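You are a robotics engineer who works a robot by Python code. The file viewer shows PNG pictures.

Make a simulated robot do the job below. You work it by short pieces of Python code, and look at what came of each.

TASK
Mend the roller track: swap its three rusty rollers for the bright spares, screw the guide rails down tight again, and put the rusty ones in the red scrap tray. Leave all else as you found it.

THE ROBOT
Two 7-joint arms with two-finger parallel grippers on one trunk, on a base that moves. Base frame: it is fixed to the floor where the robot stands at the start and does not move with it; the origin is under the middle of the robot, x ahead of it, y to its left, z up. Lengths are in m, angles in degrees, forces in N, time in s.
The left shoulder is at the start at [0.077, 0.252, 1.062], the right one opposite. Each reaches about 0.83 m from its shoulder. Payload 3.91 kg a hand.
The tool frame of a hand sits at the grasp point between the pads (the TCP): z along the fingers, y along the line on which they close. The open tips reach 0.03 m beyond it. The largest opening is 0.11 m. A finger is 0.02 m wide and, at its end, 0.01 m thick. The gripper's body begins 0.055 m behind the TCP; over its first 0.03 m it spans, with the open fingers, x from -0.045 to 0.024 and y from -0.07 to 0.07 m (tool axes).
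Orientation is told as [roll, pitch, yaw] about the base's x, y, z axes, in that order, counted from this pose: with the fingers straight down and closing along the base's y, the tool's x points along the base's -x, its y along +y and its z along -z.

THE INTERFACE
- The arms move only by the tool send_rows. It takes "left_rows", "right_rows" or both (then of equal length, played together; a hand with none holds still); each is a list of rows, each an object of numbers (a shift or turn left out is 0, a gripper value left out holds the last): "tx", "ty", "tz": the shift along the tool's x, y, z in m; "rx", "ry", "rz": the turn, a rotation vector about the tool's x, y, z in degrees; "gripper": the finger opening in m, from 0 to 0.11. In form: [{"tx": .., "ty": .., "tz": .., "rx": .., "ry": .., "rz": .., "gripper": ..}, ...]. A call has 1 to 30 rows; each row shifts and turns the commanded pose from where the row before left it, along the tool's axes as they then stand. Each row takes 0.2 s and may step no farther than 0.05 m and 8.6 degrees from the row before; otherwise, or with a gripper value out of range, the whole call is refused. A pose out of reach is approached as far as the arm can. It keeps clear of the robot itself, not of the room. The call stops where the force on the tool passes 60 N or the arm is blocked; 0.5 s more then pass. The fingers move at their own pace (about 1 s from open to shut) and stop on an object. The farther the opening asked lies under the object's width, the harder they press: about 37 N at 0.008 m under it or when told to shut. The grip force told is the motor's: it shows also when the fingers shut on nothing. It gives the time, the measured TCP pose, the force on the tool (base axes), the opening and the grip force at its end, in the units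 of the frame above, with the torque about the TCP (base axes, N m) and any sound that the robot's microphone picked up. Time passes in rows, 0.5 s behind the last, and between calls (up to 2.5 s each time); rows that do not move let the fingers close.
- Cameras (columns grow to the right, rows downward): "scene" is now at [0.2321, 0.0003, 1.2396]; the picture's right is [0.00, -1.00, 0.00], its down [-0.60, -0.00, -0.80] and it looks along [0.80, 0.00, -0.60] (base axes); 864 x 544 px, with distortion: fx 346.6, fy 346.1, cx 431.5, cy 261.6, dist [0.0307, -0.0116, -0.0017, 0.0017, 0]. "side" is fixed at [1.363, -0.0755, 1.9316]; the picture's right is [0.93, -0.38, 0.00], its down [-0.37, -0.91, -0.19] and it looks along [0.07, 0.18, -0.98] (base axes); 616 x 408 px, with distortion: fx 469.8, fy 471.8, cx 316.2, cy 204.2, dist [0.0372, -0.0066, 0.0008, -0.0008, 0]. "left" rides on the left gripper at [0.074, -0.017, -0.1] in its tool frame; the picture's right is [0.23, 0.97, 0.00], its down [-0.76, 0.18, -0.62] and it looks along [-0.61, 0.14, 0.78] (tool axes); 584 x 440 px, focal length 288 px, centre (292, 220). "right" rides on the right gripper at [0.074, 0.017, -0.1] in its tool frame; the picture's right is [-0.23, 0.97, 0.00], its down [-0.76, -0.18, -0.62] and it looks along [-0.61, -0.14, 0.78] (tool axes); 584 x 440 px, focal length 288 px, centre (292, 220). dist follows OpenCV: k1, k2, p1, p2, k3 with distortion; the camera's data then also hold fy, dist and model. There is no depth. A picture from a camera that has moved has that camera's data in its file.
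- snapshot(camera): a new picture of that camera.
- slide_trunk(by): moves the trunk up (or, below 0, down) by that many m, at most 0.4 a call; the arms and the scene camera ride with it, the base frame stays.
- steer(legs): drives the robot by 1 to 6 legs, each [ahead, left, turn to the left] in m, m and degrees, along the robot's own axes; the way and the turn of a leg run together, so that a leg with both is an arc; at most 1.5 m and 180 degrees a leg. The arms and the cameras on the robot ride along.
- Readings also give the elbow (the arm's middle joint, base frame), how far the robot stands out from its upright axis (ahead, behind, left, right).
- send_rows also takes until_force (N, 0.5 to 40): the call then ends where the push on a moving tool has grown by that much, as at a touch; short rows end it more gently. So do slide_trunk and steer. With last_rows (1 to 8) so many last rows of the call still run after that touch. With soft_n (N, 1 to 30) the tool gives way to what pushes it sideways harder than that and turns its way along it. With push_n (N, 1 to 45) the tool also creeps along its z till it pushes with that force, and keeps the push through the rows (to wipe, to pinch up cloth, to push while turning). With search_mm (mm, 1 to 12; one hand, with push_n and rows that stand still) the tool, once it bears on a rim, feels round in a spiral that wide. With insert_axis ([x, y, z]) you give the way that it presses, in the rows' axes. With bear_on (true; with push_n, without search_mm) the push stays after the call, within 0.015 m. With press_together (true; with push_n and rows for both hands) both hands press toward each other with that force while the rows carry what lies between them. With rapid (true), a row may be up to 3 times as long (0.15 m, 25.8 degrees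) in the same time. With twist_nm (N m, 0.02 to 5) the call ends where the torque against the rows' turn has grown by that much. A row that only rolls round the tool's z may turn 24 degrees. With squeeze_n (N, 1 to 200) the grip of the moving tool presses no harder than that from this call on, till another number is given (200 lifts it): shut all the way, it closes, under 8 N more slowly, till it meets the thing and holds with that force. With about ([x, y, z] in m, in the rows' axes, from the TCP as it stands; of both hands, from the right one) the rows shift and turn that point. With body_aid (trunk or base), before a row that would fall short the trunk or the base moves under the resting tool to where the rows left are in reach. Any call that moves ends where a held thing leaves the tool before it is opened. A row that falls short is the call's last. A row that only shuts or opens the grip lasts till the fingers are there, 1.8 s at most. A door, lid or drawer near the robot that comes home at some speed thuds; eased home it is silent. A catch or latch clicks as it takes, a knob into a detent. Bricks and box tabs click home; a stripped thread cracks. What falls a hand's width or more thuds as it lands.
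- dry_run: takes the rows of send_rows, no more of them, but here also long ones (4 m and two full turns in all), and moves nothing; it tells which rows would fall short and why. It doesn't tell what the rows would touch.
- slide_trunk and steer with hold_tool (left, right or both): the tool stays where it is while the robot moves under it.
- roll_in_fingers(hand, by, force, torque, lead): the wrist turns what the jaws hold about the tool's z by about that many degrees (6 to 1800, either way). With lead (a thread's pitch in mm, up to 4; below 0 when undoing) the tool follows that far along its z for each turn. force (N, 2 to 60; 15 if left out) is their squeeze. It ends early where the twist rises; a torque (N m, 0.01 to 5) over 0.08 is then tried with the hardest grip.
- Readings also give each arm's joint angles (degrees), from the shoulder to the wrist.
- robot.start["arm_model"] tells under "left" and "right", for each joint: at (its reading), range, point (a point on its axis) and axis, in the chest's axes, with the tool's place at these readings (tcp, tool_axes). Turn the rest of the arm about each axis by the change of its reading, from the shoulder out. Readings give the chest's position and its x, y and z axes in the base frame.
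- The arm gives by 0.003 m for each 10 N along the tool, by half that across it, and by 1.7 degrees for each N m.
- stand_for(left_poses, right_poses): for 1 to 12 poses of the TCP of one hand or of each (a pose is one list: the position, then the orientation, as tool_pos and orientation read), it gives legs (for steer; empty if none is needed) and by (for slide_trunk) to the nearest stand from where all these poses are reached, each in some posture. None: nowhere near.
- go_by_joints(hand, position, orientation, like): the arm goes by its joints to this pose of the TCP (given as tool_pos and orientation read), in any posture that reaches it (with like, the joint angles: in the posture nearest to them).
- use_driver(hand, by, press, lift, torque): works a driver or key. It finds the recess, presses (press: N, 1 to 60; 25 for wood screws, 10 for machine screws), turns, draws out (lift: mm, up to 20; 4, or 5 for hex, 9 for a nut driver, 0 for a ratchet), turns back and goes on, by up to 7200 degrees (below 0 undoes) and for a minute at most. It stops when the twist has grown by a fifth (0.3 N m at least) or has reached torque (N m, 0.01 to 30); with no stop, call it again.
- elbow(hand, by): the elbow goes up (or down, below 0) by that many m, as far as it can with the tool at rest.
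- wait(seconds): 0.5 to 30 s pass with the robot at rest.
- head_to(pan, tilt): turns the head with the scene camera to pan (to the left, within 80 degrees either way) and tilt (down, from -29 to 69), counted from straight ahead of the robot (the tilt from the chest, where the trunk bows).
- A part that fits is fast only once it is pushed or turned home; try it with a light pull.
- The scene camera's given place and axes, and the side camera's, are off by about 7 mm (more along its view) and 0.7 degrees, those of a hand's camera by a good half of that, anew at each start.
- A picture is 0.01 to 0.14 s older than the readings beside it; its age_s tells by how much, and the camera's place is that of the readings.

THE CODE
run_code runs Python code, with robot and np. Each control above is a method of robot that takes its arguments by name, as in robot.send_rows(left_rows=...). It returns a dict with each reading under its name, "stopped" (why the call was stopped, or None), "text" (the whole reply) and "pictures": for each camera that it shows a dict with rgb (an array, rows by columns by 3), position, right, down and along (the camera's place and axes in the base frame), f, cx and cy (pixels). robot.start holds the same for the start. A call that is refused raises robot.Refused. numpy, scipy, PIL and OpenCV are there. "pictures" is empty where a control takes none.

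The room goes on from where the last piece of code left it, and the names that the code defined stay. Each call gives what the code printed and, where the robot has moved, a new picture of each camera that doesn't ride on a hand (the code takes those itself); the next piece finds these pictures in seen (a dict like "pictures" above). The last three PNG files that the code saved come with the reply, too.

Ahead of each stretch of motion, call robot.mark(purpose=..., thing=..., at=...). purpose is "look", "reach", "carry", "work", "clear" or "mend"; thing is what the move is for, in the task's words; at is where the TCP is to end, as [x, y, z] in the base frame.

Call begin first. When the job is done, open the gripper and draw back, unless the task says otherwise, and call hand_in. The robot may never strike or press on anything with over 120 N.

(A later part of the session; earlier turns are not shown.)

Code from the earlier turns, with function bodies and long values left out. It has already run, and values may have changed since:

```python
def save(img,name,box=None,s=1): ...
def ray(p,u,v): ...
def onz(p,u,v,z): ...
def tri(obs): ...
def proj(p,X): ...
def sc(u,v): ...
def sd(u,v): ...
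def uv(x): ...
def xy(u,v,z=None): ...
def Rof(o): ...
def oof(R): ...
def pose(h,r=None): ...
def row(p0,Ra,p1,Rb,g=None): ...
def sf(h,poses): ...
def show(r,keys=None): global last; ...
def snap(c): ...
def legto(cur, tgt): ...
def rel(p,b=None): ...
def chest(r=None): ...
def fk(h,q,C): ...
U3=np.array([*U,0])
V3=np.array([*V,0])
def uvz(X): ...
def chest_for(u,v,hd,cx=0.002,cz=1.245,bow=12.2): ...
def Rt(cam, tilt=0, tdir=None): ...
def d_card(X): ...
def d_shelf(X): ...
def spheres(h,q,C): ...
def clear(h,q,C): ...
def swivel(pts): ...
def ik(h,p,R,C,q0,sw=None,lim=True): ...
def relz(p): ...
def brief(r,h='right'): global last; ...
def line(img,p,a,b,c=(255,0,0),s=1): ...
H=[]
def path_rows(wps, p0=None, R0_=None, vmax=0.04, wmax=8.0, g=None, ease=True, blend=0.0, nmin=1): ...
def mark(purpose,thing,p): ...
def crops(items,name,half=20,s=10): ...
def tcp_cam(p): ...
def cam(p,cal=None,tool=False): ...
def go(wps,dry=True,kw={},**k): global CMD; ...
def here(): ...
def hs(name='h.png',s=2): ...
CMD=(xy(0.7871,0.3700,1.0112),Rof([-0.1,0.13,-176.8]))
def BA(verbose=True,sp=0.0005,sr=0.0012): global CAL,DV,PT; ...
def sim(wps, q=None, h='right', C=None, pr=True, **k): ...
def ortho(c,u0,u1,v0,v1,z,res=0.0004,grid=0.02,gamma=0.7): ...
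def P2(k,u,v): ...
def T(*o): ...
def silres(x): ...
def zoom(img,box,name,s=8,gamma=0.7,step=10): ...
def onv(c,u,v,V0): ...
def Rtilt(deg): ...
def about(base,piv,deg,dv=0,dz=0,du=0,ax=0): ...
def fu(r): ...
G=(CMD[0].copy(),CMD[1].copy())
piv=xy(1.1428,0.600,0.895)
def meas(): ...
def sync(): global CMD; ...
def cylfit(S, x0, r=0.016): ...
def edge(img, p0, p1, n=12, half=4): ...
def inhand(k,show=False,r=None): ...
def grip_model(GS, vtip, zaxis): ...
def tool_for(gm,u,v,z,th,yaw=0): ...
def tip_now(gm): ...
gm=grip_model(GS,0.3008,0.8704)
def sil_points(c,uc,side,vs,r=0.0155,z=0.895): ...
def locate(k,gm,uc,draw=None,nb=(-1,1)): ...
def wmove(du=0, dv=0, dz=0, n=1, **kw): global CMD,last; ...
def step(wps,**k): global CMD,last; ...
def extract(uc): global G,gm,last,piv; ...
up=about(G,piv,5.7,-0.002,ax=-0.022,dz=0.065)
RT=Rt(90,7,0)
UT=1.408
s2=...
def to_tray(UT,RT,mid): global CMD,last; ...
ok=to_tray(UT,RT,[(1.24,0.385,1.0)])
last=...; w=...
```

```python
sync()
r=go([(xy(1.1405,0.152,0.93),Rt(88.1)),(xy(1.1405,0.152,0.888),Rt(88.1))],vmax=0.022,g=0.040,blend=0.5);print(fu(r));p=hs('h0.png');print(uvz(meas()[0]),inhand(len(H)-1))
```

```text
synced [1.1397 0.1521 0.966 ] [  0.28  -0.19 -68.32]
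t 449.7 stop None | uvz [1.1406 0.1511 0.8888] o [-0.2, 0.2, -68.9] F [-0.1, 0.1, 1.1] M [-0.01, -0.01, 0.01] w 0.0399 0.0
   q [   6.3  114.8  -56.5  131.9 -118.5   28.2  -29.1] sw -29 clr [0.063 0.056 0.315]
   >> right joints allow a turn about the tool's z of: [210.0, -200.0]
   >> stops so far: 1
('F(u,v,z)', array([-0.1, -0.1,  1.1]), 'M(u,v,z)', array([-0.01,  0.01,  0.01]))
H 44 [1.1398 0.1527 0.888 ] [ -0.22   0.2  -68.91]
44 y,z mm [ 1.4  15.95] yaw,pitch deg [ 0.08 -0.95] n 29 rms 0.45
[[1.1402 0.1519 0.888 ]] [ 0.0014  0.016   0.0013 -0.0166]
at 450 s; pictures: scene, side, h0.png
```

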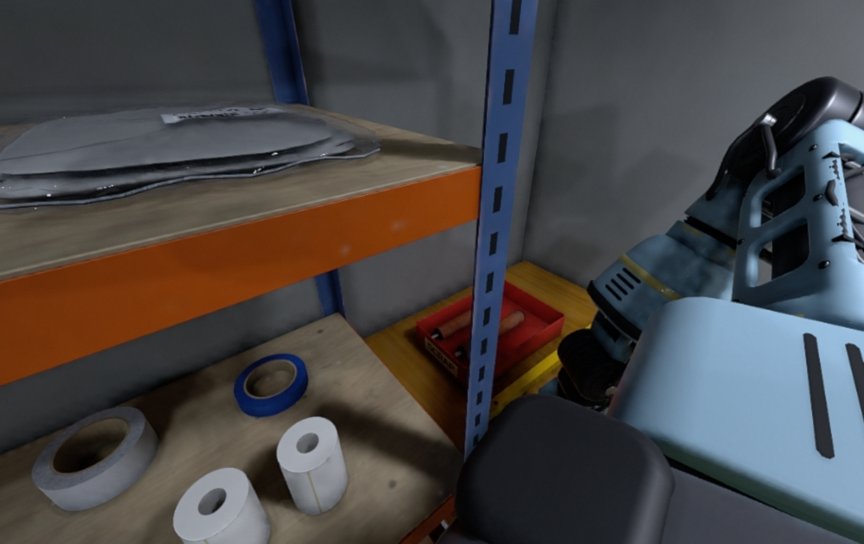

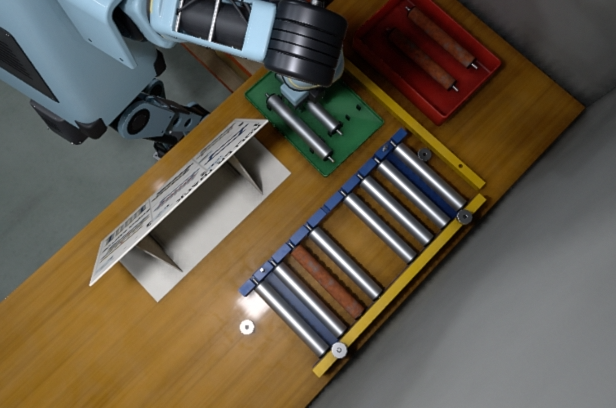

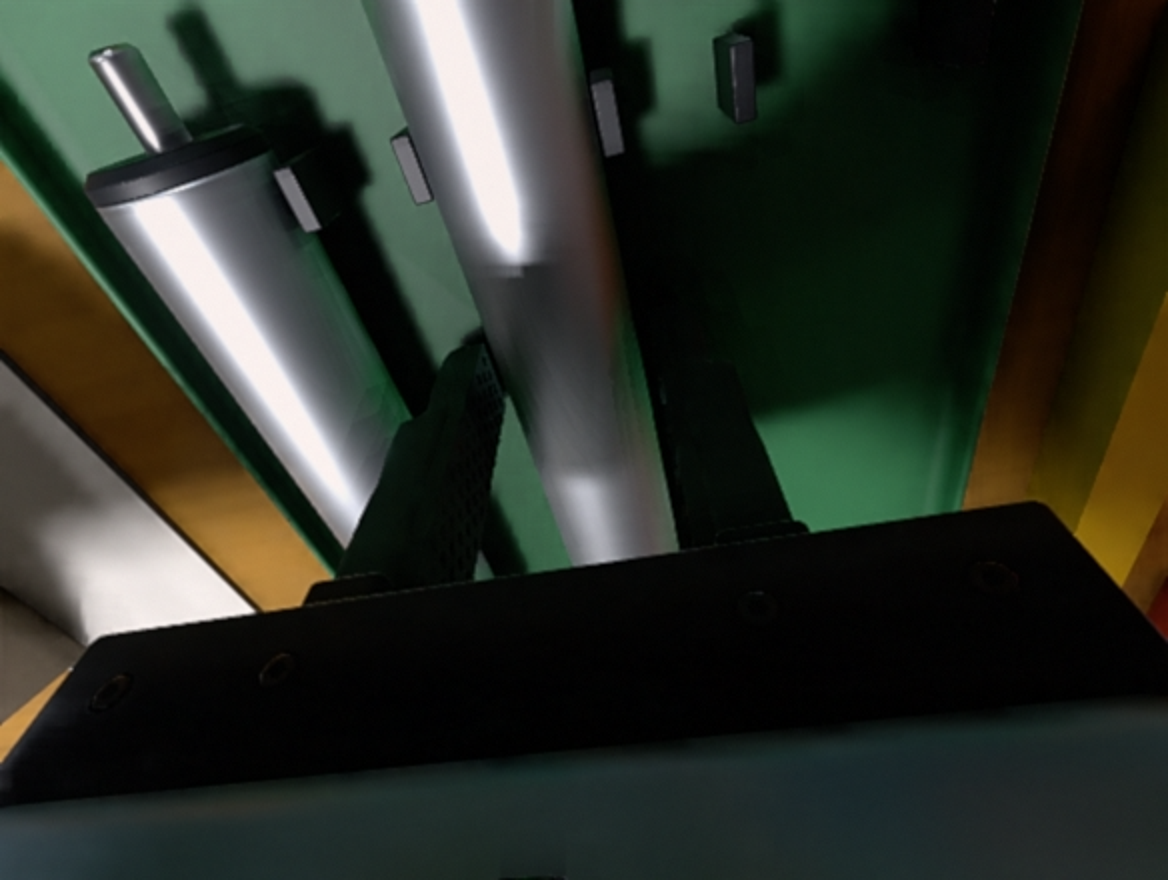

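```python
r=go([(CMD[0]+0.0008*U3,CMD[1])],g=0.036,dry=False)
r=robot.send_rows(right_rows=[dict(gripper=0.0),{},{}]);brief(r);print(fu(r));GS=meas()
gm=grip_model(GS,0.2702,0.8704);print(gm)
US=0.9783
w=[(xy(1.1413,0.152,0.93),Rt(88.1)),(xy(1.135,0.20,0.985),Rt(89)),(xy(1.09,0.37,0.995),Rt(90)),tool_for(gm,US,0.575,0.96,9),tool_for(gm,US,0.586,0.8935,9)]
sim(w)
mark('carry','spare roller',w[-1][0])
r=go(w,blend=0.45);r=robot.send_rows(right_rows=[{},{},{}]);brief(r);print(fu(r),tip_now(gm));p=hs();locate(len(H)-1,gm,0.9785);inhand(len(H)-1)
```

```text
t 450.3 stop None | uvz [1.1408 0.1517 0.8889] o [-0.2, 0.2, -68.9] F [0.2, -0.8, -0.3] M [0.03, 0.04, -0.02] w 0.0357 0.1
   q [   6.2  114.8  -56.4  131.7 -118.1   28.2  -29.4] sw -29 clr [0.064 0.057 0.315]
   >> right joints allow a turn about the tool's z of: [210.0, -200.0]
   >> stops so far: 1
t 451.3 stop None | uvz [1.1407 0.1517 0.889 ] o [-0.2, 0.2, -68.9] F [-0.2, 1.1, -0.3] M [-0.12, -0.04, 0.05] w 0.0311 37.4
   q [   6.2  114.8  -56.4  131.7 -118.1   28.1  -29.4] sw -29 clr [0.064 0.057 0.315]
   >> right joints allow a turn about the tool's z of: [210.0, -200.0]
   >> stops so far: 1
('F(u,v,z)', array([ 0.2, -1.1, -0.3]), 'M(u,v,z)', array([-0.13, -0.01,  0.05]))
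{'tip': array([-0.1179,  0.    ,  0.0169]), 'pitch': np.float64(0.20287078170548584)}
  sim [1.141 0.152 0.93 ] [   7.  124.  -56.  136. -110.   24.  -34.] sw -25 clr [0.074 0.056 0.338] worst [0.071 0.056 0.322] margin 8
  sim [1.135 0.2   0.985] [ 13. 136. -64. 133. -72.  20. -76.] sw -19 clr [0.071 0.105 0.357] worst [0.071 0.056 0.322] margin 8
  sim [1.09  0.37  0.995] [  42.  130.  -89.  104.  -54.   40. -121.] sw -31 clr [0.114 0.147 0.208] worst [0.071 0.056 0.208] margin 8
  sim [0.978 0.461 0.996] [  64.  129. -109.   76.  -41.   61. -153.] sw -36 clr [0.138 0.147 0.086] worst [0.071 0.056 0.086] margin 8
  sim [0.978 0.472 0.929] [  72.  121. -121.   68.  -39.   57. -156.] sw -33 clr [0.101 0.147 0.075] worst [0.071 0.056 0.075] margin 8
t 454.7 stop None | uvz [0.9779 0.4764 0.9279] o [-0.3, 9.2, -66.8] F [-0.4, 0.4, -2.9] M [0.0, -0.01, -0.02] w 0.0311 36.9
   q [  72.4  120.5 -121.5   67.3  -39.5   57.3 -156.1] sw -33 clr [0.1   0.148 0.073]
   >> right joints allow a turn about the tool's z of: [360.0, -20.0]
   >> stops so far: 1
t 455.4 stop None | uvz [0.978  0.4763 0.9281] o [-0.3, 9.2, -66.8] F [-0.1, -0.1, -2.6] M [0.0, 0.01, -0.02] w 0.0311 36.8
   q [  72.4  120.5 -121.5   67.3  -39.6   57.4 -156.1] sw -33 clr [0.1   0.148 0.073]
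   >> right joints allow a turn about the tool's z of: [360.0, -20.0]
   >> stops so far: 1
('F(u,v,z)', array([-0.1,  0.1, -2.6]), 'M(u,v,z)', array([ 0.  , -0.01, -0.02])) (array([0.9784, 0.5898, 0.8917]), np.float64(9.0), np.float64(0.22))
H 45 [0.978  0.476  0.9273] [ -0.24   9.21 -66.76]
45 du,dz mm [-0.45  0.86] dyaw -0.16 n 56 rms 0.33 tip [0.9777 0.5897 0.8926] raw [0.9784 0.5897 0.8918]
45 y,z mm [ 0.72 14.05] yaw,pitch deg [-0.19  0.39] n 29 rms 0.03
at 455 s; pictures: scene, side, h.png
```

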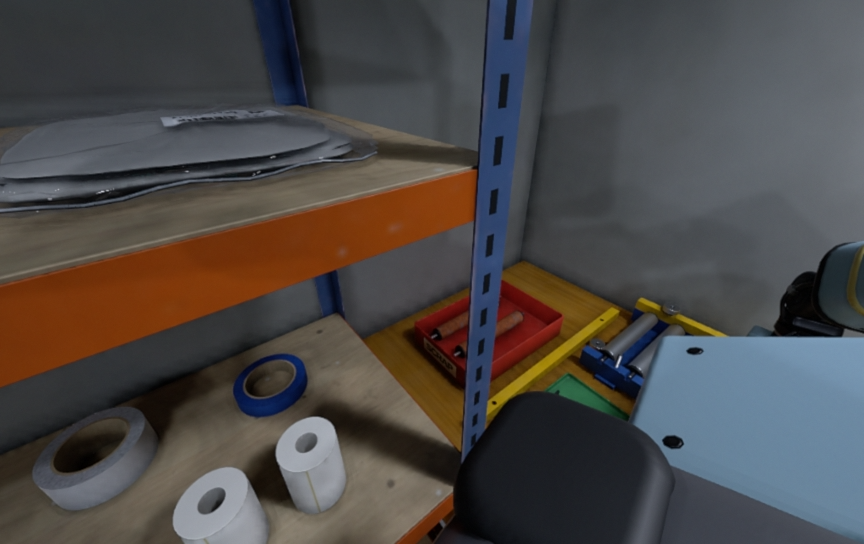

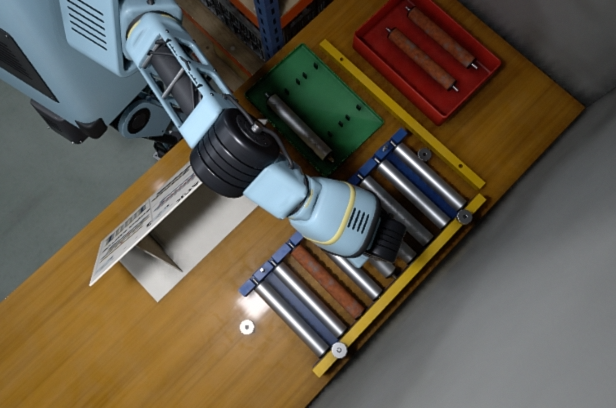

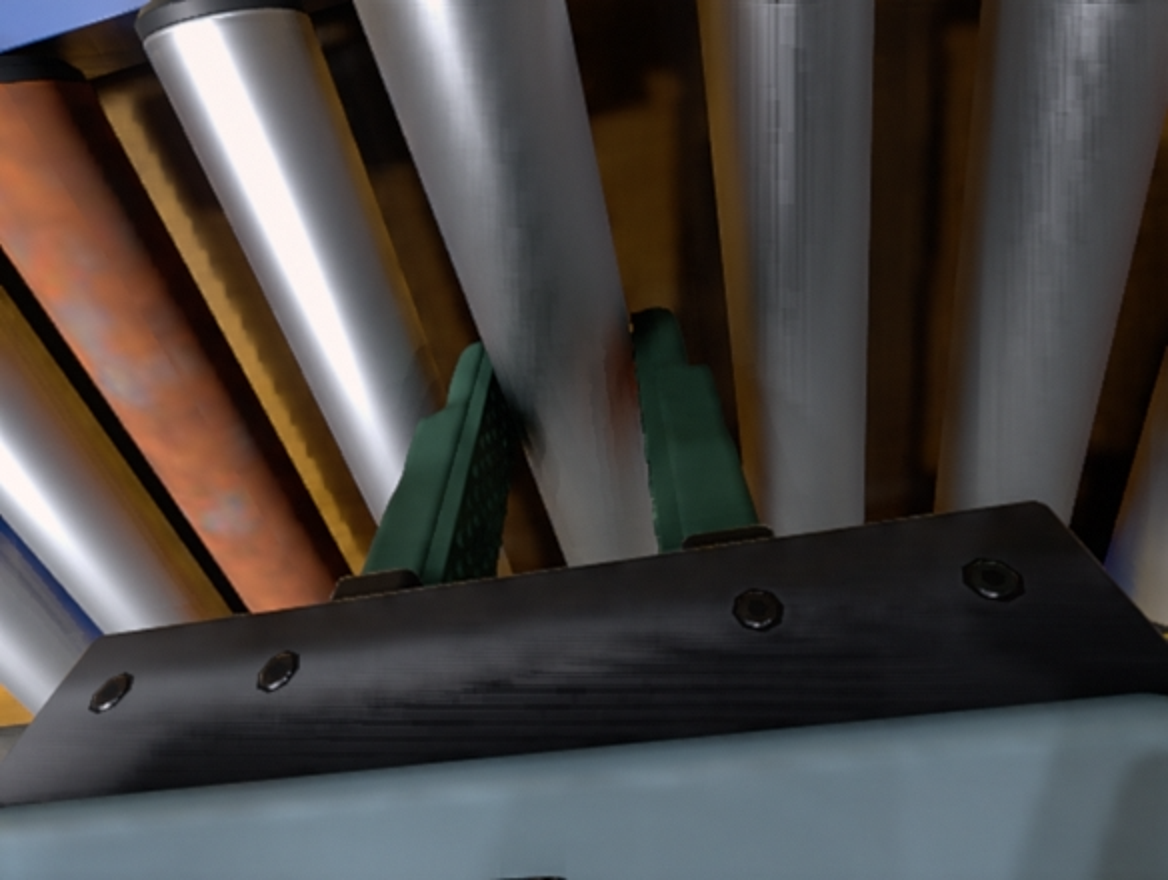

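```python
def find_slot(dv0,dz0):
    r=wmove(dv=dv0,dz=dz0,n=2)
    for i in range(3):
        if np.array(r['right_ft_force'])@V3<-2.8 or tip_now(gm)[0][1]>0.5925: break
        r=wmove(dv=0.001)
    for i in range(5):
        if np.array(r['right_ft_force'])@V3>-1.6: return True
        r=wmove(dz=0.0013)
    return np.array(r['right_ft_force'])@V3>-1.6
sync();mark('work','spare roller',xy(US,0.487,0.912))
print(find_slot(0.0021,0.001))
```

```text
synced [0.978  0.4761 0.9273] [ -0.27   9.21 -66.78]
t 455.9 ok ('F(u,v,z)', array([ 0.3,  0.7, -2.1]), 'M(u,v,z)', array([-0.01, -0.04,  0.  ])) (array([0.9783, 0.5898, 0.8918]), np.float64(9.0), np.float64(0.22)) []
t 456.3 ok ('F(u,v,z)', array([-0.3, -2.2, -2.9]), 'M(u,v,z)', array([ 0.16, -0.03,  0.  ])) (array([0.9782, 0.5898, 0.8931]), np.float64(9.28), np.float64(0.17)) []
t 456.7 ok ('F(u,v,z)', array([-1. , -4.1, -2. ]), 'M(u,v,z)', array([ 0.07, -0.04, -0.03])) (array([0.9783, 0.5895, 0.8924]), np.float64(9.51), np.float64(0.08)) []
t 457.1 ok ('F(u,v,z)', array([-2. , -4.2, -2.8]), 'M(u,v,z)', array([ 0.23, -0.02, -0.09])) (array([0.9778, 0.5905, 0.8943]), np.float64(9.72), np.float64(0.09)) []
t 458.2 ok ('F(u,v,z)', array([ 0. ,  0.7, -4.3]), 'M(u,v,z)', array([0.2 , 0.01, 0.02])) (array([0.9781, 0.5908, 0.8953]), np.float64(9.48), np.float64(0.22)) []
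True
at 458 s; pictures: scene, side
```

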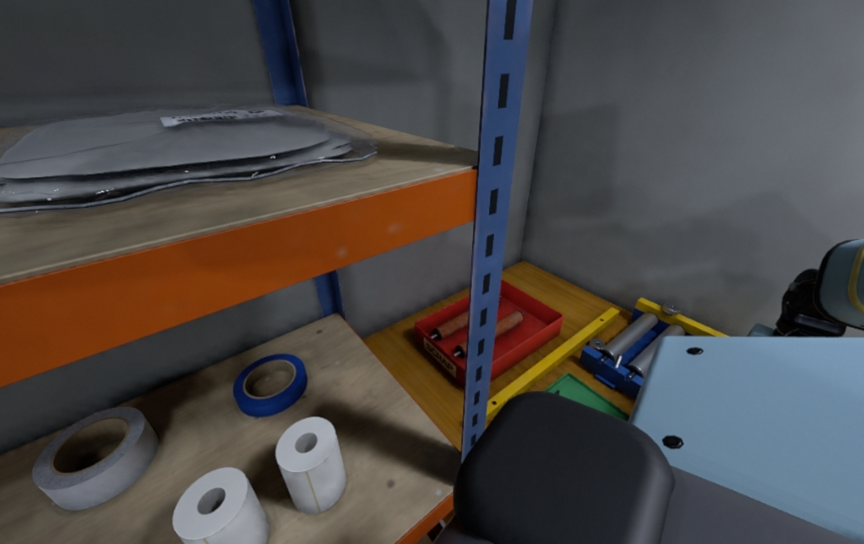

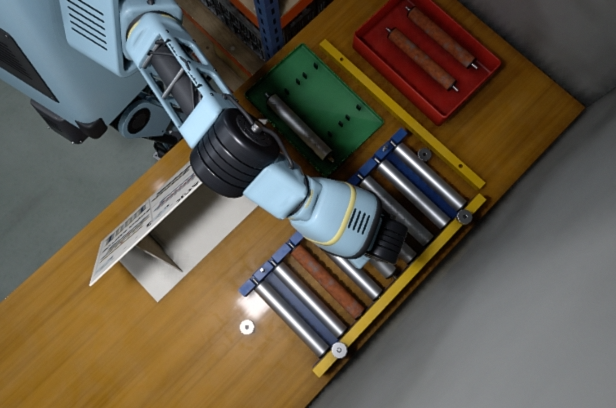

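```python
def feed(vc,relief):
    t=uvz(CMD[0]+CMD[1]@gm['tip'])[0];u=t[0];z=t[2]-relief;dv=t[1]-tip_now(gm)[0][1]
    r=step([tool_for(gm,u,vc+0.003+dv,z+0.0004,8.0),tool_for(gm,u,vc+0.0065+dv,z,6.3)],until_force=8)
    if r['stopped'] or np.array(r['right_ft_force'])@V3<-4: return False
    dv=vc+0.0065+dv-tip_now(gm)[0][1]
    r=step([tool_for(gm,u,vc+0.0095+dv,z-0.0002,5.7),tool_for(gm,u,vc+0.0135+dv,z-0.0004,5.2),tool_for(gm,u,vc+0.0135+dv,z-0.0004,4.0)],until_force=10,wmax=0.8)
    if r['stopped'] or abs(np.array(r['right_moment'])@U3)>0.25 or tip_now(gm)[1]>4.5: return False
    r=step([tool_for(gm,u,vc+0.0135+dv,z-0.0004,0.0)],until_force=8)
    return not r['stopped']
print(feed(0.5899,0.0016));p=hs()
```

```text
t 459.4 None ('F(u,v,z)', array([ 0.1, -1.2, -4.4]), 'M(u,v,z)', array([0.15, 0.01, 0.07])) (array([0.9772, 0.5965, 0.8944]), np.float64(6.56), np.float64(0.09)) []
t 460.7 None ('F(u,v,z)', array([ 0.6, -0.3, -2.9]), 'M(u,v,z)', array([-0.02,  0.  , -0.02])) (array([0.9783, 0.6048, 0.8948]), np.float64(4.04), np.float64(-0.07)) []
t 462.0 None ('F(u,v,z)', array([-1.4,  0.9, -2.1]), 'M(u,v,z)', array([ 0.  , -0.01, -0.03])) (array([0.9782, 0.6039, 0.8946]), np.float64(0.16), np.float64(-0.03)) []
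True
H 46 [0.9782 0.4865 0.9126] [  0.06   0.33 -67.06]
at 462 s; pictures: scene, side, h.png
```

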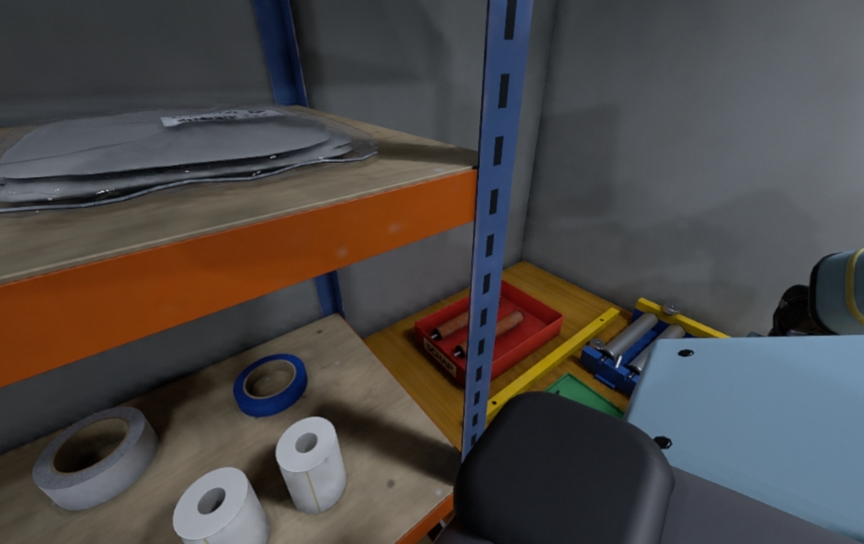

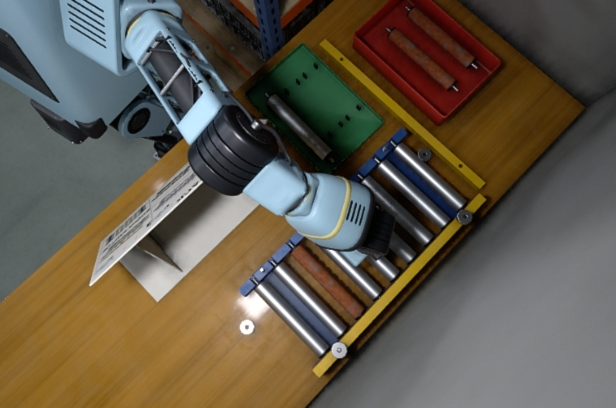

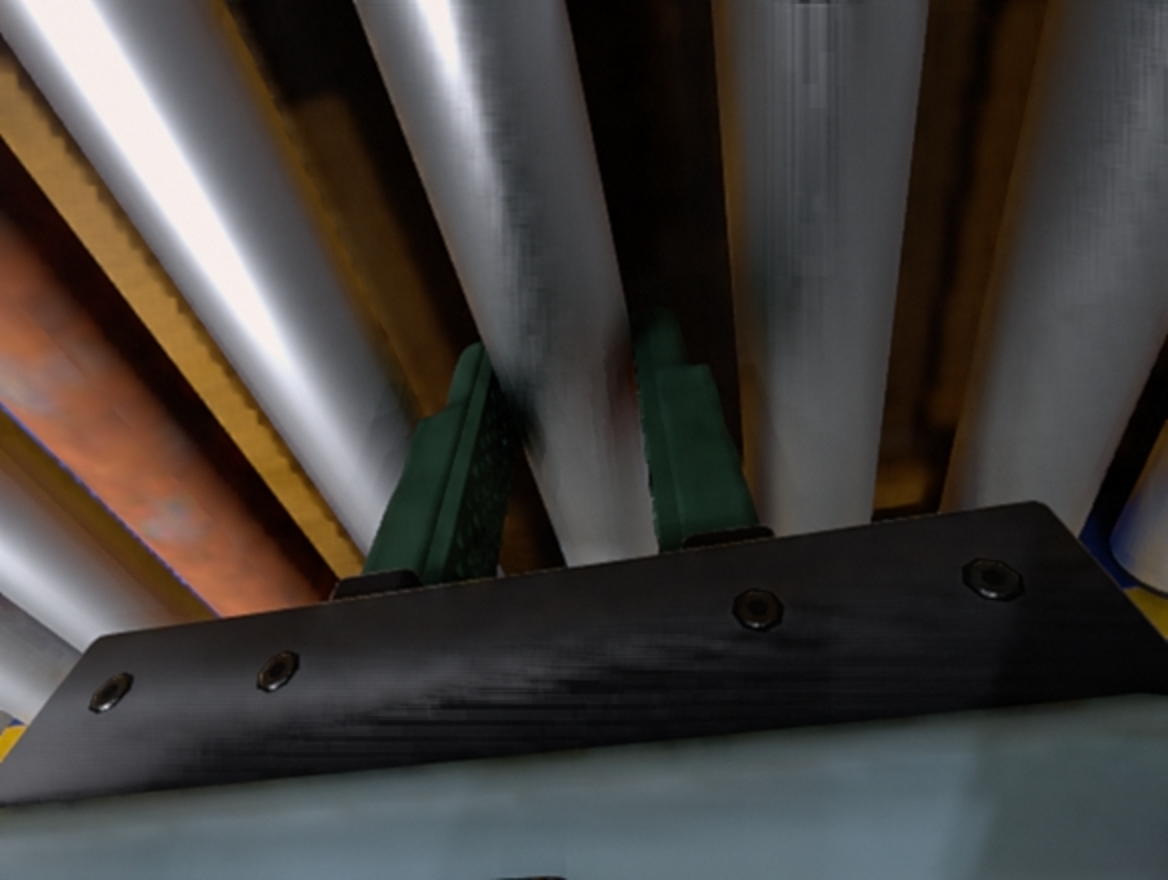

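```python
sync()
a=[(xy(0.978,0.4865,0.968),Rt(90)),(xy(0.8685,0.4865,0.968),Rt(90)),(xy(0.8685,0.4865,0.913),Rt(90)),tool_for(gm,0.8685,0.602,0.895,5.7),tool_for(gm,0.8685,0.58,0.96,5.7)]
RT3=Rt(90,0,0);UT=1.368
b=[(xy(1.24,0.385,1.0),Rt(90)),(xy(UT-0.02,0.28,0.99),RT3),(xy(UT,0.274,0.955),RT3),(xy(UT,0.274,0.888),RT3),(xy(UT,0.274,0.965),RT3)]
q=sim(a+b)
for tl in (0,10,18):
    R1=Rt(88.1,tl,178.1);print(tl)
    sim([(xy(1.080+0.08*np.tan(np.radians(tl)),0.186,0.965),R1),(xy(1.080,0.186,0.888),R1),(xy(1.085,0.186,0.93),R1),(xy(1.09,0.25,0.985),R1),(xy(1.04,0.40,0.995),Rt(90)),tool_for(gm,0.8685,0.572,0.96,9),tool_for(gm,0.8685,0.584,0.8935,9)],q=q)
```

```text
synced [0.9782 0.4861 0.9122] [  0.08   0.37 -67.03]
  sim [0.978 0.487 0.968] [  63.  127. -113.   76.  -45.   49. -150.] sw -33 clr [0.132 0.148 0.092] worst [0.112 0.148 0.092] margin 20
  sim [0.869 0.487 0.968] [  72.  136. -123.   74.  -44.   50. -163.] sw -33 clr [0.131 0.148 0.092] worst [0.112 0.148 0.092] margin 9
  sim [0.869 0.487 0.913] [  80.  131. -131.   70.  -45.   46. -163.] sw -32 clr [0.102 0.148 0.092] worst [0.102 0.148 0.092] margin 9
  sim [0.868 0.486 0.924] [  82.  130. -131.   64.  -43.   56. -167.] sw -34 clr [0.095 0.148 0.072] worst [0.095 0.148 0.072] margin 5
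  sim [0.868 0.464 0.989] [  69.  137. -120.   76.  -42.   57. -164.] sw -33 clr [0.142 0.148 0.094] worst [0.095 0.148 0.072] margin 5
  sim [1.24  0.385 1.   ] [  31.  113.  -62.   83.  -58.   56. -111.] sw -45 clr [0.134 0.148 0.193] worst [0.095 0.148 0.072] margin 5
  sim [1.348 0.28  0.99 ] [ 21.  95. -26.  84. -83.  74. -86.] sw -74 clr [0.075 0.139 0.277] worst [0.075 0.139 0.072] margin 5
  sim [1.368 0.274 0.955] [ 24.  83. -21.  79. -96.  81. -86.] sw -88 clr [0.036 0.135 0.284] worst [0.036 0.135 0.072] margin 5
  sim [1.368 0.274 0.888] [  24.   75.  -24.   73. -101.   76.  -88.] sw -90 clr [0.018 0.133 0.29 ] worst [0.018 0.133 0.072] margin 5
  sim [1.368 0.274 0.965] [ 24.  83. -20.  79. -95.  82. -86.] sw -88 clr [0.039 0.136 0.283] worst [0.018 0.133 0.072] margin 5
0
  sim [1.08  0.186 0.965] [  19.  133.  -76.  140. -103.   18.  -52.] sw -19 clr [0.019 0.109 0.353] worst [0.019 0.105 0.283] margin 4
  sim [1.08  0.186 0.888] [  28.  117.  -85.  133. -125.   25.  -35.] sw -25 clr [0.013 0.109 0.304] worst [0.013 0.105 0.283] margin 4
  sim [1.085 0.186 0.93 ] [  24.  125.  -79.  136. -114.   23.  -43.] sw -23 clr [0.033 0.107 0.326] worst [0.013 0.105 0.283] margin 4
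  sim [1.09  0.25  0.985] [ 26. 135. -80. 128. -68.  23. -92.] sw -22 clr [0.056 0.148 0.321] worst [0.013 0.105 0.283] margin 4
  sim [1.04  0.4   0.995] [  51.  133.  -98.  100.  -53.   43. -129.] sw -33 clr [0.103 0.148 0.178] worst [0.013 0.105 0.178] margin 4
  sim [0.868 0.458 0.996] [  72.  138. -118.   75.  -45.   63. -163.] sw -38 clr [0.137 0.148 0.089] worst [0.013 0.105 0.089] margin 4
  sim [0.868 0.47  0.929] [  82.  132. -128.   67.  -46.   60. -164.] sw -37 clr [0.096 0.148 0.077] worst [0.013 0.105 0.077] margin 4
10
  sim [1.094 0.186 0.965] [ 18. 129. -67. 134. -82.  33. -66.] sw -25 clr [0.044 0.097 0.344] worst [0.044 0.097 0.283] margin 10
  sim [1.08  0.186 0.888] [  12.  116.  -69.  129. -103.   29.  -50.] sw -23 clr [0.041 0.102 0.313] worst [0.041 0.097 0.283] margin 10
  sim [1.085 0.186 0.93 ] [ 14. 124. -68. 133. -92.  29. -58.] sw -22 clr [0.044 0.1   0.331] worst [0.041 0.097 0.283] margin 10
  sim [1.09  0.25  0.985] [ 24. 132. -74. 125. -67.  37. -89.] sw -25 clr [0.065 0.148 0.318] worst [0.041 0.097 0.283] margin 10
  sim [1.04  0.4   0.995] [  50.  133.  -98.  100.  -53.   43. -129.] sw -33 clr [0.103 0.148 0.178] worst [0.041 0.097 0.178] margin 10
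  sim [0.868 0.458 0.996] [  72.  138. -118.   75.  -45.   63. -163.] sw -38 clr [0.137 0.148 0.089] worst [0.041 0.097 0.089] margin 9
  sim [0.868 0.47  0.929] [  82.  132. -128.   67.  -46.   60. -165.] sw -37 clr [0.096 0.148 0.077] worst [0.041 0.097 0.077] margin 7
18
  sim [1.106 0.186 0.965] [ 17. 124. -60. 129. -75.  46. -69.] sw -32 clr [0.067 0.092 0.332] worst [0.051 0.092 0.283] margin 15
  sim [1.08  0.186 0.888] [ 11. 114. -64. 126. -90.  39. -59.] sw -27 clr [0.054 0.098 0.31 ] worst [0.051 0.092 0.283] margin 15
  sim [1.085 0.186 0.93 ] [ 14. 121. -63. 129. -82.  40. -65.] sw -27 clr [0.054 0.096 0.324] worst [0.051 0.092 0.283] margin 15
  sim [1.09  0.25  0.985] [ 22. 129. -69. 122. -66.  47. -88.] sw -27 clr [0.073 0.148 0.314] worst [0.051 0.092 0.283] margin 15
  sim [1.04  0.4   0.995] [  50.  133.  -98.  100.  -53.   43. -129.] sw -33 clr [0.103 0.148 0.178] worst [0.051 0.092 0.178] margin 14
  sim [0.868 0.458 0.996] [  72.  138. -118.   75.  -45.   63. -163.] sw -38 clr [0.138 0.148 0.089] worst [0.051 0.092 0.089] margin 9
  sim [0.868 0.47  0.929] [  82.  132. -129.   67.  -46.   60. -165.] sw -37 clr [0.097 0.148 0.077] worst [0.051 0.092 0.077] margin 7
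at 462 s; pictures: none, as the robot has not moved
```

```python
mark('clear','spare roller',xy(0.978,0.4865,0.968))
last=robot.send_rows(right_rows=[dict(gripper=0.042)])
mark('reach','rusty roller',xy(0.8685,0.4865,0.913))
r=go([(xy(0.978,0.4865,0.968),Rt(90)),(xy(0.8685,0.4865,0.968),Rt(90)),(xy(0.8685,0.4865,0.948),Rt(90))],blend=0.5);p=hs('h1.png')
print(uvz(meas()[0]));locate(len(H)-1,gm,0.8685)
```

```text
t 464.1 stop None | uvz [0.8673 0.4851 0.9494] o [-0.1, 0.0, -67.0] F [0.5, 0.4, 0.8] M [-0.01, -0.01, -0.02] w 0.042 0.0
   q [  73.9  134.1 -125.9   73.8  -44.7   48.2 -162.6] sw -32 clr [0.122 0.148 0.093]
   >> right joints allow a turn about the tool's z of: [360.0, -20.0]
   >> stops so far: 1
H 47 [0.8692 0.4865 0.9478] [ -0.14   0.11 -67.01]
[[0.8683 0.4858 0.9482]]
47 du,dz mm [-0.96 -0.64] dyaw -0.22 n 54 rms 0.62 tip [0.8678 0.6044 0.9301] raw [0.8692 0.6044 0.9307]
at 464 s; pictures: scene, side, h1.png
```

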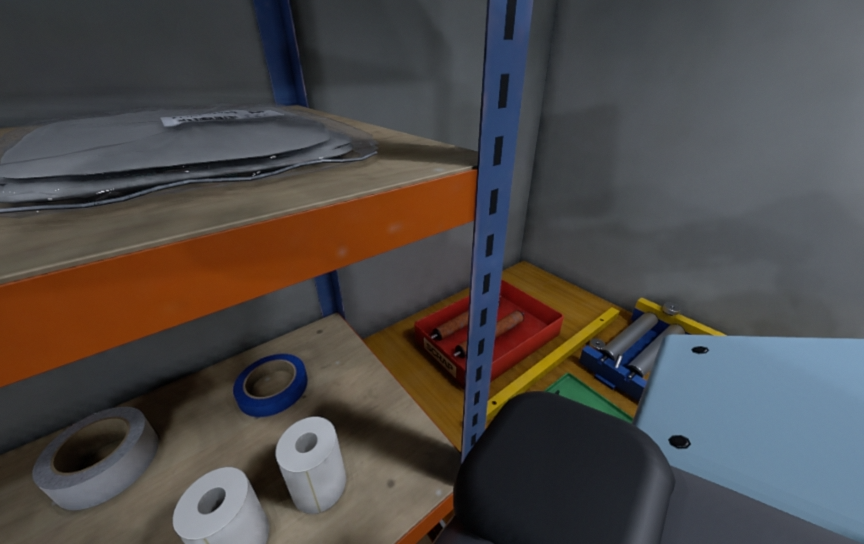

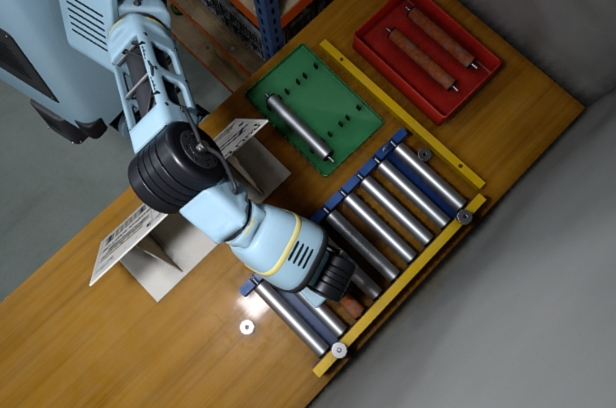

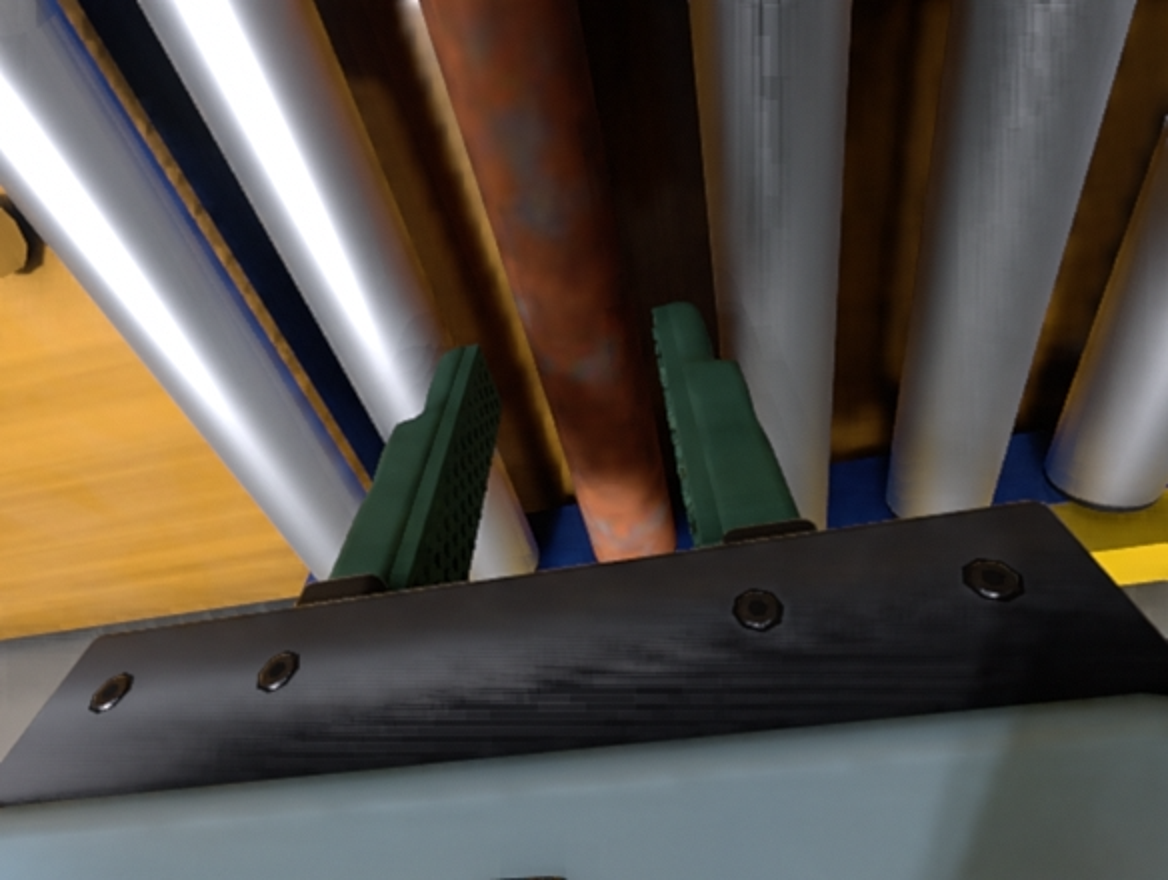

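```python
ok=extract(0.869);print(ok);p=hs();K3=len(H)-1
print([uv(onz(seen['side'],u,v,0.868)) for u,v in[(387,28),(457,89),(407,8),(477,67)]])
up=about(G,piv,5.7,-0.002,ax=-0.022,dz=0.065)
UT=1.366;RT3=Rt(90,4,0);R1=Rt(88.1,10,178.1)
sim([up,(xy(1.17,0.35,1.02),Rt(90)),(xy(UT-0.02,0.28,0.99),RT3),(xy(UT,0.274,0.955),RT3),(xy(UT,0.274,0.888),RT3),(xy(UT,0.274,0.965),RT3),(xy(1.097,0.186,0.965),R1),(xy(1.083,0.186,0.889),R1)]);
```

```text
t 465.2 stop None | uvz [0.869  0.4861 0.9152] o [-0.2, 0.0, -67.0] F [1.0, -0.4, -0.4] M [-0.03, 0.02, 0.05] w 0.042 0.1
   q [  78.8  131.4 -131.1   71.3  -45.2   45.8 -162.5] sw -31 clr [0.104 0.148 0.094]
   >> right joints allow a turn about the tool's z of: [360.0, -10.0]
   >> stops so far: 1
t 466.1 stop None | uvz [0.8688 0.486  0.915 ] o [-0.2, 0.0, -67.0] F [-0.6, 0.1, -0.1] M [-0.05, -0.01, -0.07] w 0.0308 36.9
   q [  78.8  131.4 -131.1   71.3  -45.2   45.7 -162.5] sw -31 clr [0.104 0.148 0.094]
   >> right joints allow a turn about the tool's z of: [360.0, -10.0]
   >> stops so far: 1
('F(u,v,z)', array([-0.5, -0.3, -0.1]), 'M(u,v,z)', array([-0.05, -0.01, -0.07]))
H 48 [0.8685 0.4854 0.9137] [ -0.23   0.1  -67.07]
(array([0.8685, 0.6045, 0.895 ]), np.float64(0.0), np.float64(-0.04))
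48 du,dz mm [0.81 0.28] dyaw 0.01 n 56 rms 0.3 tip [0.8691 0.6042 0.895 ] raw [0.8683 0.6042 0.8947]
t 467.5 None ('F(u,v,z)', array([ 1.4,  0.6, -0.8]), 'M(u,v,z)', array([-0.28, -0.01, -0.01])) (array([0.8679, 0.6034, 0.8942]), np.float64(5.43), np.float64(-0.16)) []
H 49 [0.8682 0.4876 0.9249] [ -0.14   5.46 -67.21]
49 du,dz mm [ 0.78 -0.91] dyaw 0.08 n 56 rms 0.34 tip [0.8686 0.6041 0.8939] raw [0.8677 0.6041 0.8948]
t 468.7 None ('F(u,v,z)', array([-0. , -0.4, -2.8]), 'M(u,v,z)', array([-0.  ,  0.01, -0.02])) (array([0.8697, 0.5837, 0.8957]), np.float64(5.75), np.float64(-0.16)) []
True
H 50 [0.8694 0.4678 0.9267] [ -0.16   5.79 -67.12]
[array([1.4126, 0.1664]), array([1.4136, 0.3967]), array([1.4872, 0.1649]), array([1.4901, 0.3934])]
  sim [0.869 0.465 0.991] [  71.  139. -119.   76.  -46.   59. -162.] sw -37 clr [0.139 0.148 0.094] worst [0.113 0.148 0.094] margin 8
  sim [1.17 0.35 1.02] [  36.  126.  -73.  101.  -56.   47. -110.] sw -37 clr [0.147 0.148 0.228] worst [0.103 0.148 0.094] margin 8
  sim [1.346 0.28  0.99 ] [ 15. 102. -29.  88. -76.  62. -86.] sw -63 clr [0.103 0.139 0.28 ] worst [0.103 0.139 0.094] margin 8
  sim [1.366 0.274 0.955] [ 11.  88. -15.  83. -90.  71. -85.] sw -79 clr [0.051 0.138 0.281] worst [0.051 0.138 0.094] margin 8
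  sim [1.366 0.274 0.888] [ 15.  78. -17.  77. -99.  70. -87.] sw -86 clr [0.015 0.137 0.286] worst [0.015 0.137 0.094] margin 8
  sim [1.366 0.274 0.965] [ 10.  90. -14.  83. -88.  70. -84.] sw -78 clr [0.058 0.138 0.281] worst [0.015 0.137 0.094] margin 8
  sim [1.097 0.186 0.965] [ 14. 130. -64. 134. -79.  30. -68.] sw -22 clr [0.047 0.096 0.352] worst [0.015 0.096 0.094] margin 8
  sim [1.083 0.186 0.889] [   6.  117.  -65.  129. -102.   26.  -49.] sw -19 clr [0.05  0.101 0.32 ] worst [0.015 0.096 0.094] margin 8
at 469 s; pictures: scene, side, h0.png, h.png
```

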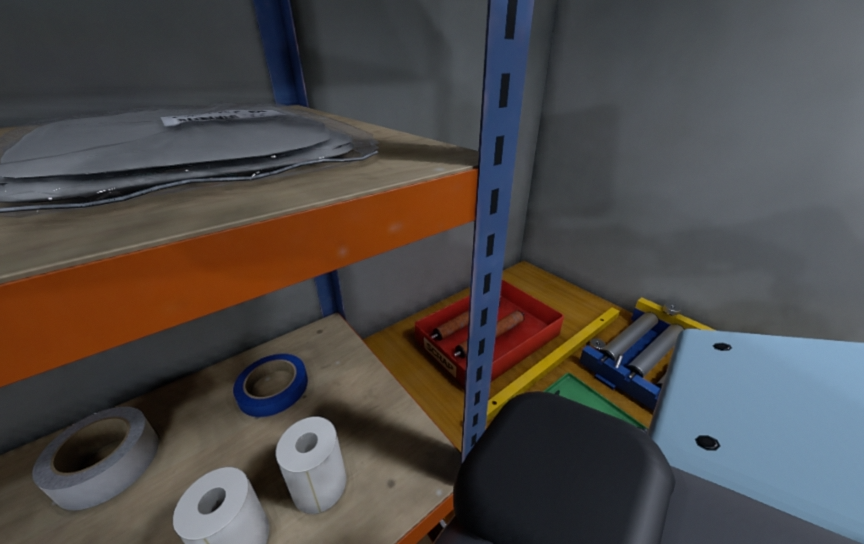

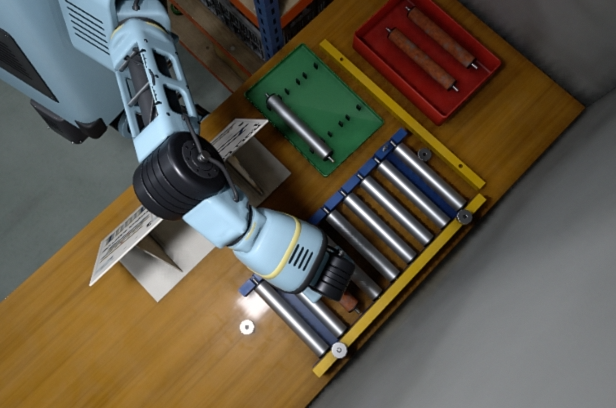

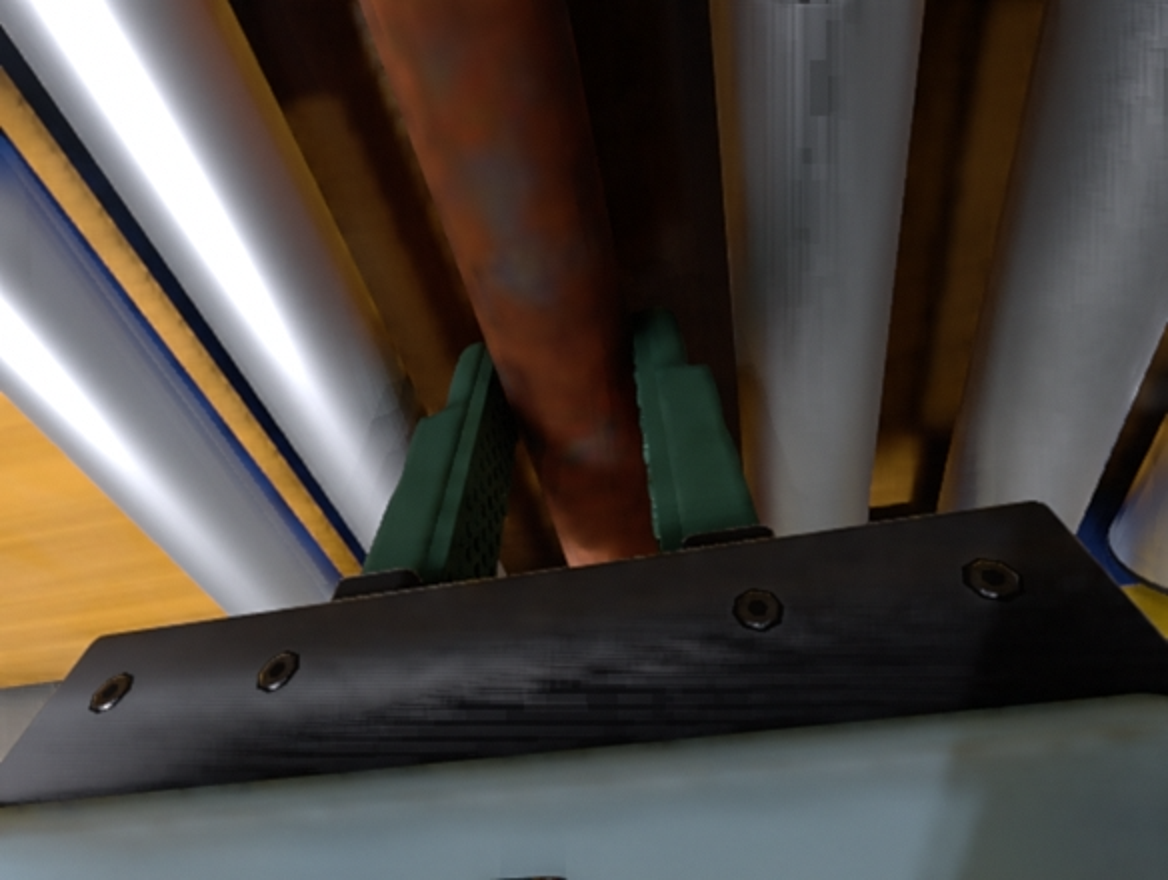

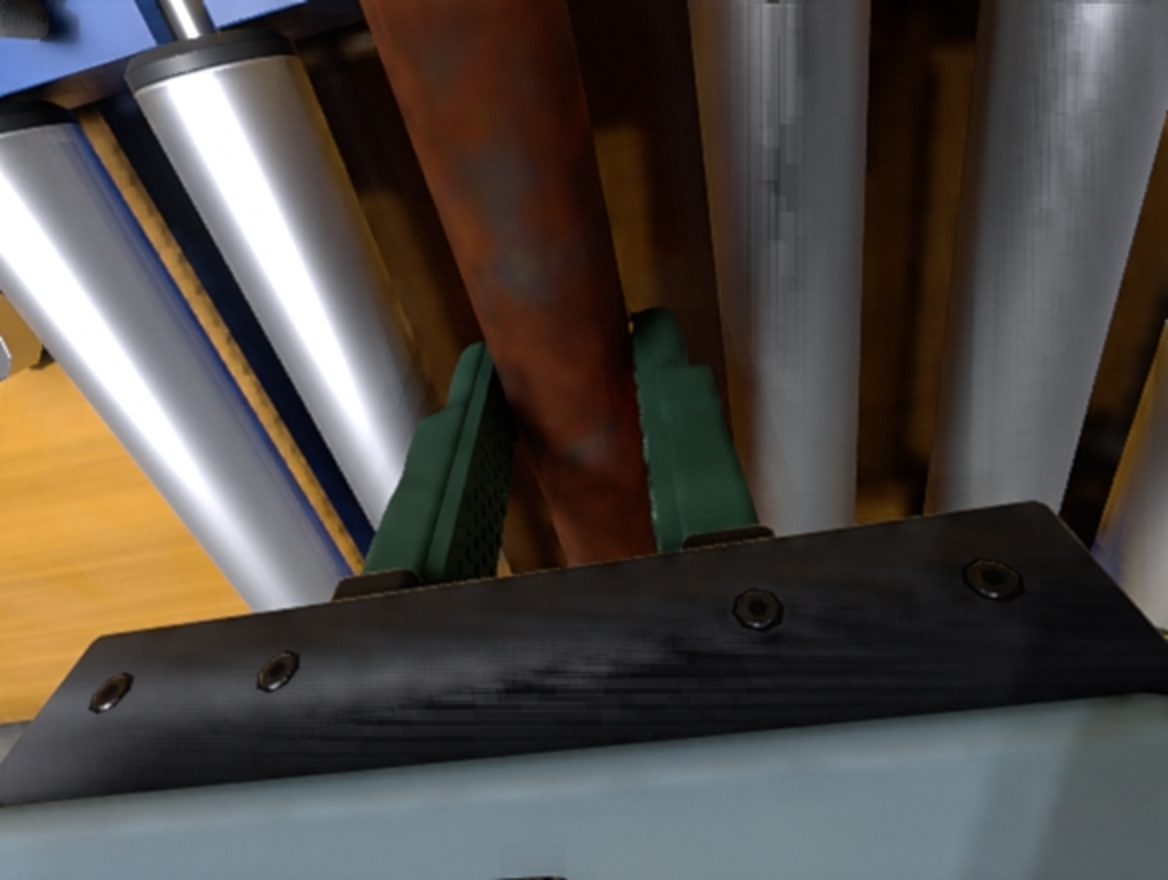

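```python
for mids,UT,tl in [([(1.08,0.39,1.02),(1.18,0.28,1.04)],1.375,3),([(1.08,0.39,1.02),(1.18,0.26,1.05)],1.375,3),([(1.08,0.39,1.02),(1.18,0.28,1.04)],1.452,9)]:
    RT3=Rt(90,tl,0);print(mids,UT)
    sim([up]+[(xy(*m),Rt(90)) for m in mids]+[(xy(UT-0.02,0.272,0.99),RT3),(xy(UT,0.272,0.955),RT3),(xy(UT,0.272,0.888),RT3),(xy(UT,0.272,0.965),RT3),(xy(1.097,0.186,0.965),R1),(xy(1.083,0.186,0.889),R1)]);
```

```text
[(1.08, 0.39, 1.02), (1.18, 0.28, 1.04)] 1.375
  sim [0.869 0.465 0.991] [  71.  139. -119.   76.  -46.   59. -162.] sw -37 clr [0.139 0.148 0.094] worst [0.113 0.148 0.094] margin 8
  sim [1.08 0.39 1.02] [  45.  132.  -89.  101.  -52.   45. -125.] sw -34 clr [0.116 0.148 0.188] worst [0.104 0.148 0.094] margin 8
  sim [1.18 0.28 1.04] [ 29. 133. -65. 115. -57.  43. -99.] sw -35 clr [0.132 0.148 0.298] worst [0.104 0.148 0.094] margin 8
  sim [1.355 0.272 0.99 ] [ -1. 106. -18.  86. -70.  58. -87.] sw -55 clr [0.123 0.133 0.291] worst [0.104 0.133 0.094] margin 8
  sim [1.375 0.272 0.955] [-24. 103.   3.  80. -71.  57. -88.] sw -57 clr [0.108 0.127 0.292] worst [0.104 0.127 0.094] margin 8
  sim [1.375 0.272 0.888] [-48. 107.  14.  75. -63.  45. -92.] sw -45 clr [0.111 0.11  0.299] worst [0.104 0.11  0.094] margin 8
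  sim [1.375 0.272 0.965] [-20. 102.   2.  81. -73.  60. -87.] sw -59 clr [0.105 0.129 0.291] worst [0.104 0.11  0.094] margin 8
  sim [1.097 0.186 0.965] [ 13. 131. -64. 134. -79.  30. -68.] sw -22 clr [0.047 0.096 0.353] worst [0.047 0.096 0.094] margin 8
  sim [1.083 0.186 0.889] [   5.  118.  -64.  129. -102.   26.  -49.] sw -19 clr [0.05  0.101 0.321] worst [0.047 0.096 0.094] margin 8
[(1.08, 0.39, 1.02), (1.18, 0.26, 1.05)] 1.375
  sim [0.869 0.465 0.991] [  71.  139. -119.   76.  -46.   59. -162.] sw -37 clr [0.139 0.148 0.094] worst [0.113 0.148 0.094] margin 8
  sim [1.08 0.39 1.02] [  45.  132.  -89.  101.  -52.   45. -125.] sw -34 clr [0.116 0.148 0.188] worst [0.104 0.148 0.094] margin 8
  sim [1.18 0.26 1.05] [ 28. 135. -62. 118. -56.  43. -96.] sw -34 clr [0.124 0.148 0.317] worst [0.104 0.148 0.094] margin 8
  sim [1.355 0.272 0.99 ] [ -4. 108. -18.  86. -67.  56. -88.] sw -52 clr [0.13  0.132 0.293] worst [0.104 0.132 0.094] margin 8
  sim [1.375 0.272 0.955] [-24. 105.   0.  80. -68.  55. -89.] sw -53 clr [0.116 0.125 0.294] worst [0.104 0.125 0.094] margin 8
  sim [1.375 0.272 0.888] [-48. 108.  12.  75. -62.  45. -92.] sw -43 clr [0.114 0.108 0.299] worst [0.104 0.108 0.094] margin 8
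  sim [1.375 0.272 0.965] [-20. 105.  -1.  81. -70.  57. -88.] sw -56 clr [0.114 0.128 0.293] worst [0.104 0.108 0.094] margin 8
  sim [1.097 0.186 0.965] [ 11. 131. -63. 134. -78.  28. -69.] sw -20 clr [0.047 0.096 0.356] worst [0.047 0.096 0.094] margin 8
  sim [1.083 0.186 0.889] [   1.  119.  -62.  129. -102.   24.  -48.] sw -17 clr [0.054 0.101 0.325] worst [0.047 0.096 0.094] margin 8
[(1.08, 0.39, 1.02), (1.18, 0.28, 1.04)] 1.452
  sim [0.869 0.465 0.991] [  71.  139. -119.   76.  -46.   59. -162.] sw -37 clr [0.139 0.148 0.094] worst [0.113 0.148 0.094] margin 8
  sim [1.08 0.39 1.02] [  45.  132.  -89.  101.  -52.   45. -125.] sw -34 clr [0.116 0.148 0.188] worst [0.104 0.148 0.094] margin 8
  sim [1.18 0.28 1.04] [ 29. 133. -65. 115. -57.  43. -99.] sw -35 clr [0.132 0.148 0.298] worst [0.104 0.148 0.094] margin 8
  sim [1.432 0.272 0.99 ] [-33. 110.  12.  72. -63.  54. -92.] sw -53 clr [0.132 0.11  0.3  ] worst [0.104 0.11  0.094] margin 8
  sim [1.452 0.272 0.955] [-49. 114.  19.  64. -55.  50. -97.] sw -46 clr [0.137 0.092 0.306] worst [0.104 0.092 0.094] margin 8
  sim [1.452 0.272 0.888] [ -66.  117.   26.   57.  -47.   43. -103.] sw -39 clr [0.133 0.078 0.306] worst [0.104 0.078 0.094] margin 0
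  sim [1.452 0.272 0.965] [-47. 114.  18.  65. -56.  51. -97.] sw -47 clr [0.138 0.093 0.306] worst [0.104 0.078 0.094] margin 0
  sim [1.097 0.186 0.965] [ 11. 131. -64. 134. -78.  28. -68.] sw -20 clr [0.047 0.096 0.355] worst [0.047 0.078 0.094] margin 0
  sim [1.083 0.186 0.889] [   2.  118.  -63.  129. -102.   24.  -48.] sw -17 clr [0.053 0.101 0.324] worst [0.047 0.078 0.094] margin 0
at 469 s; pictures: none, as the robot has not moved
```

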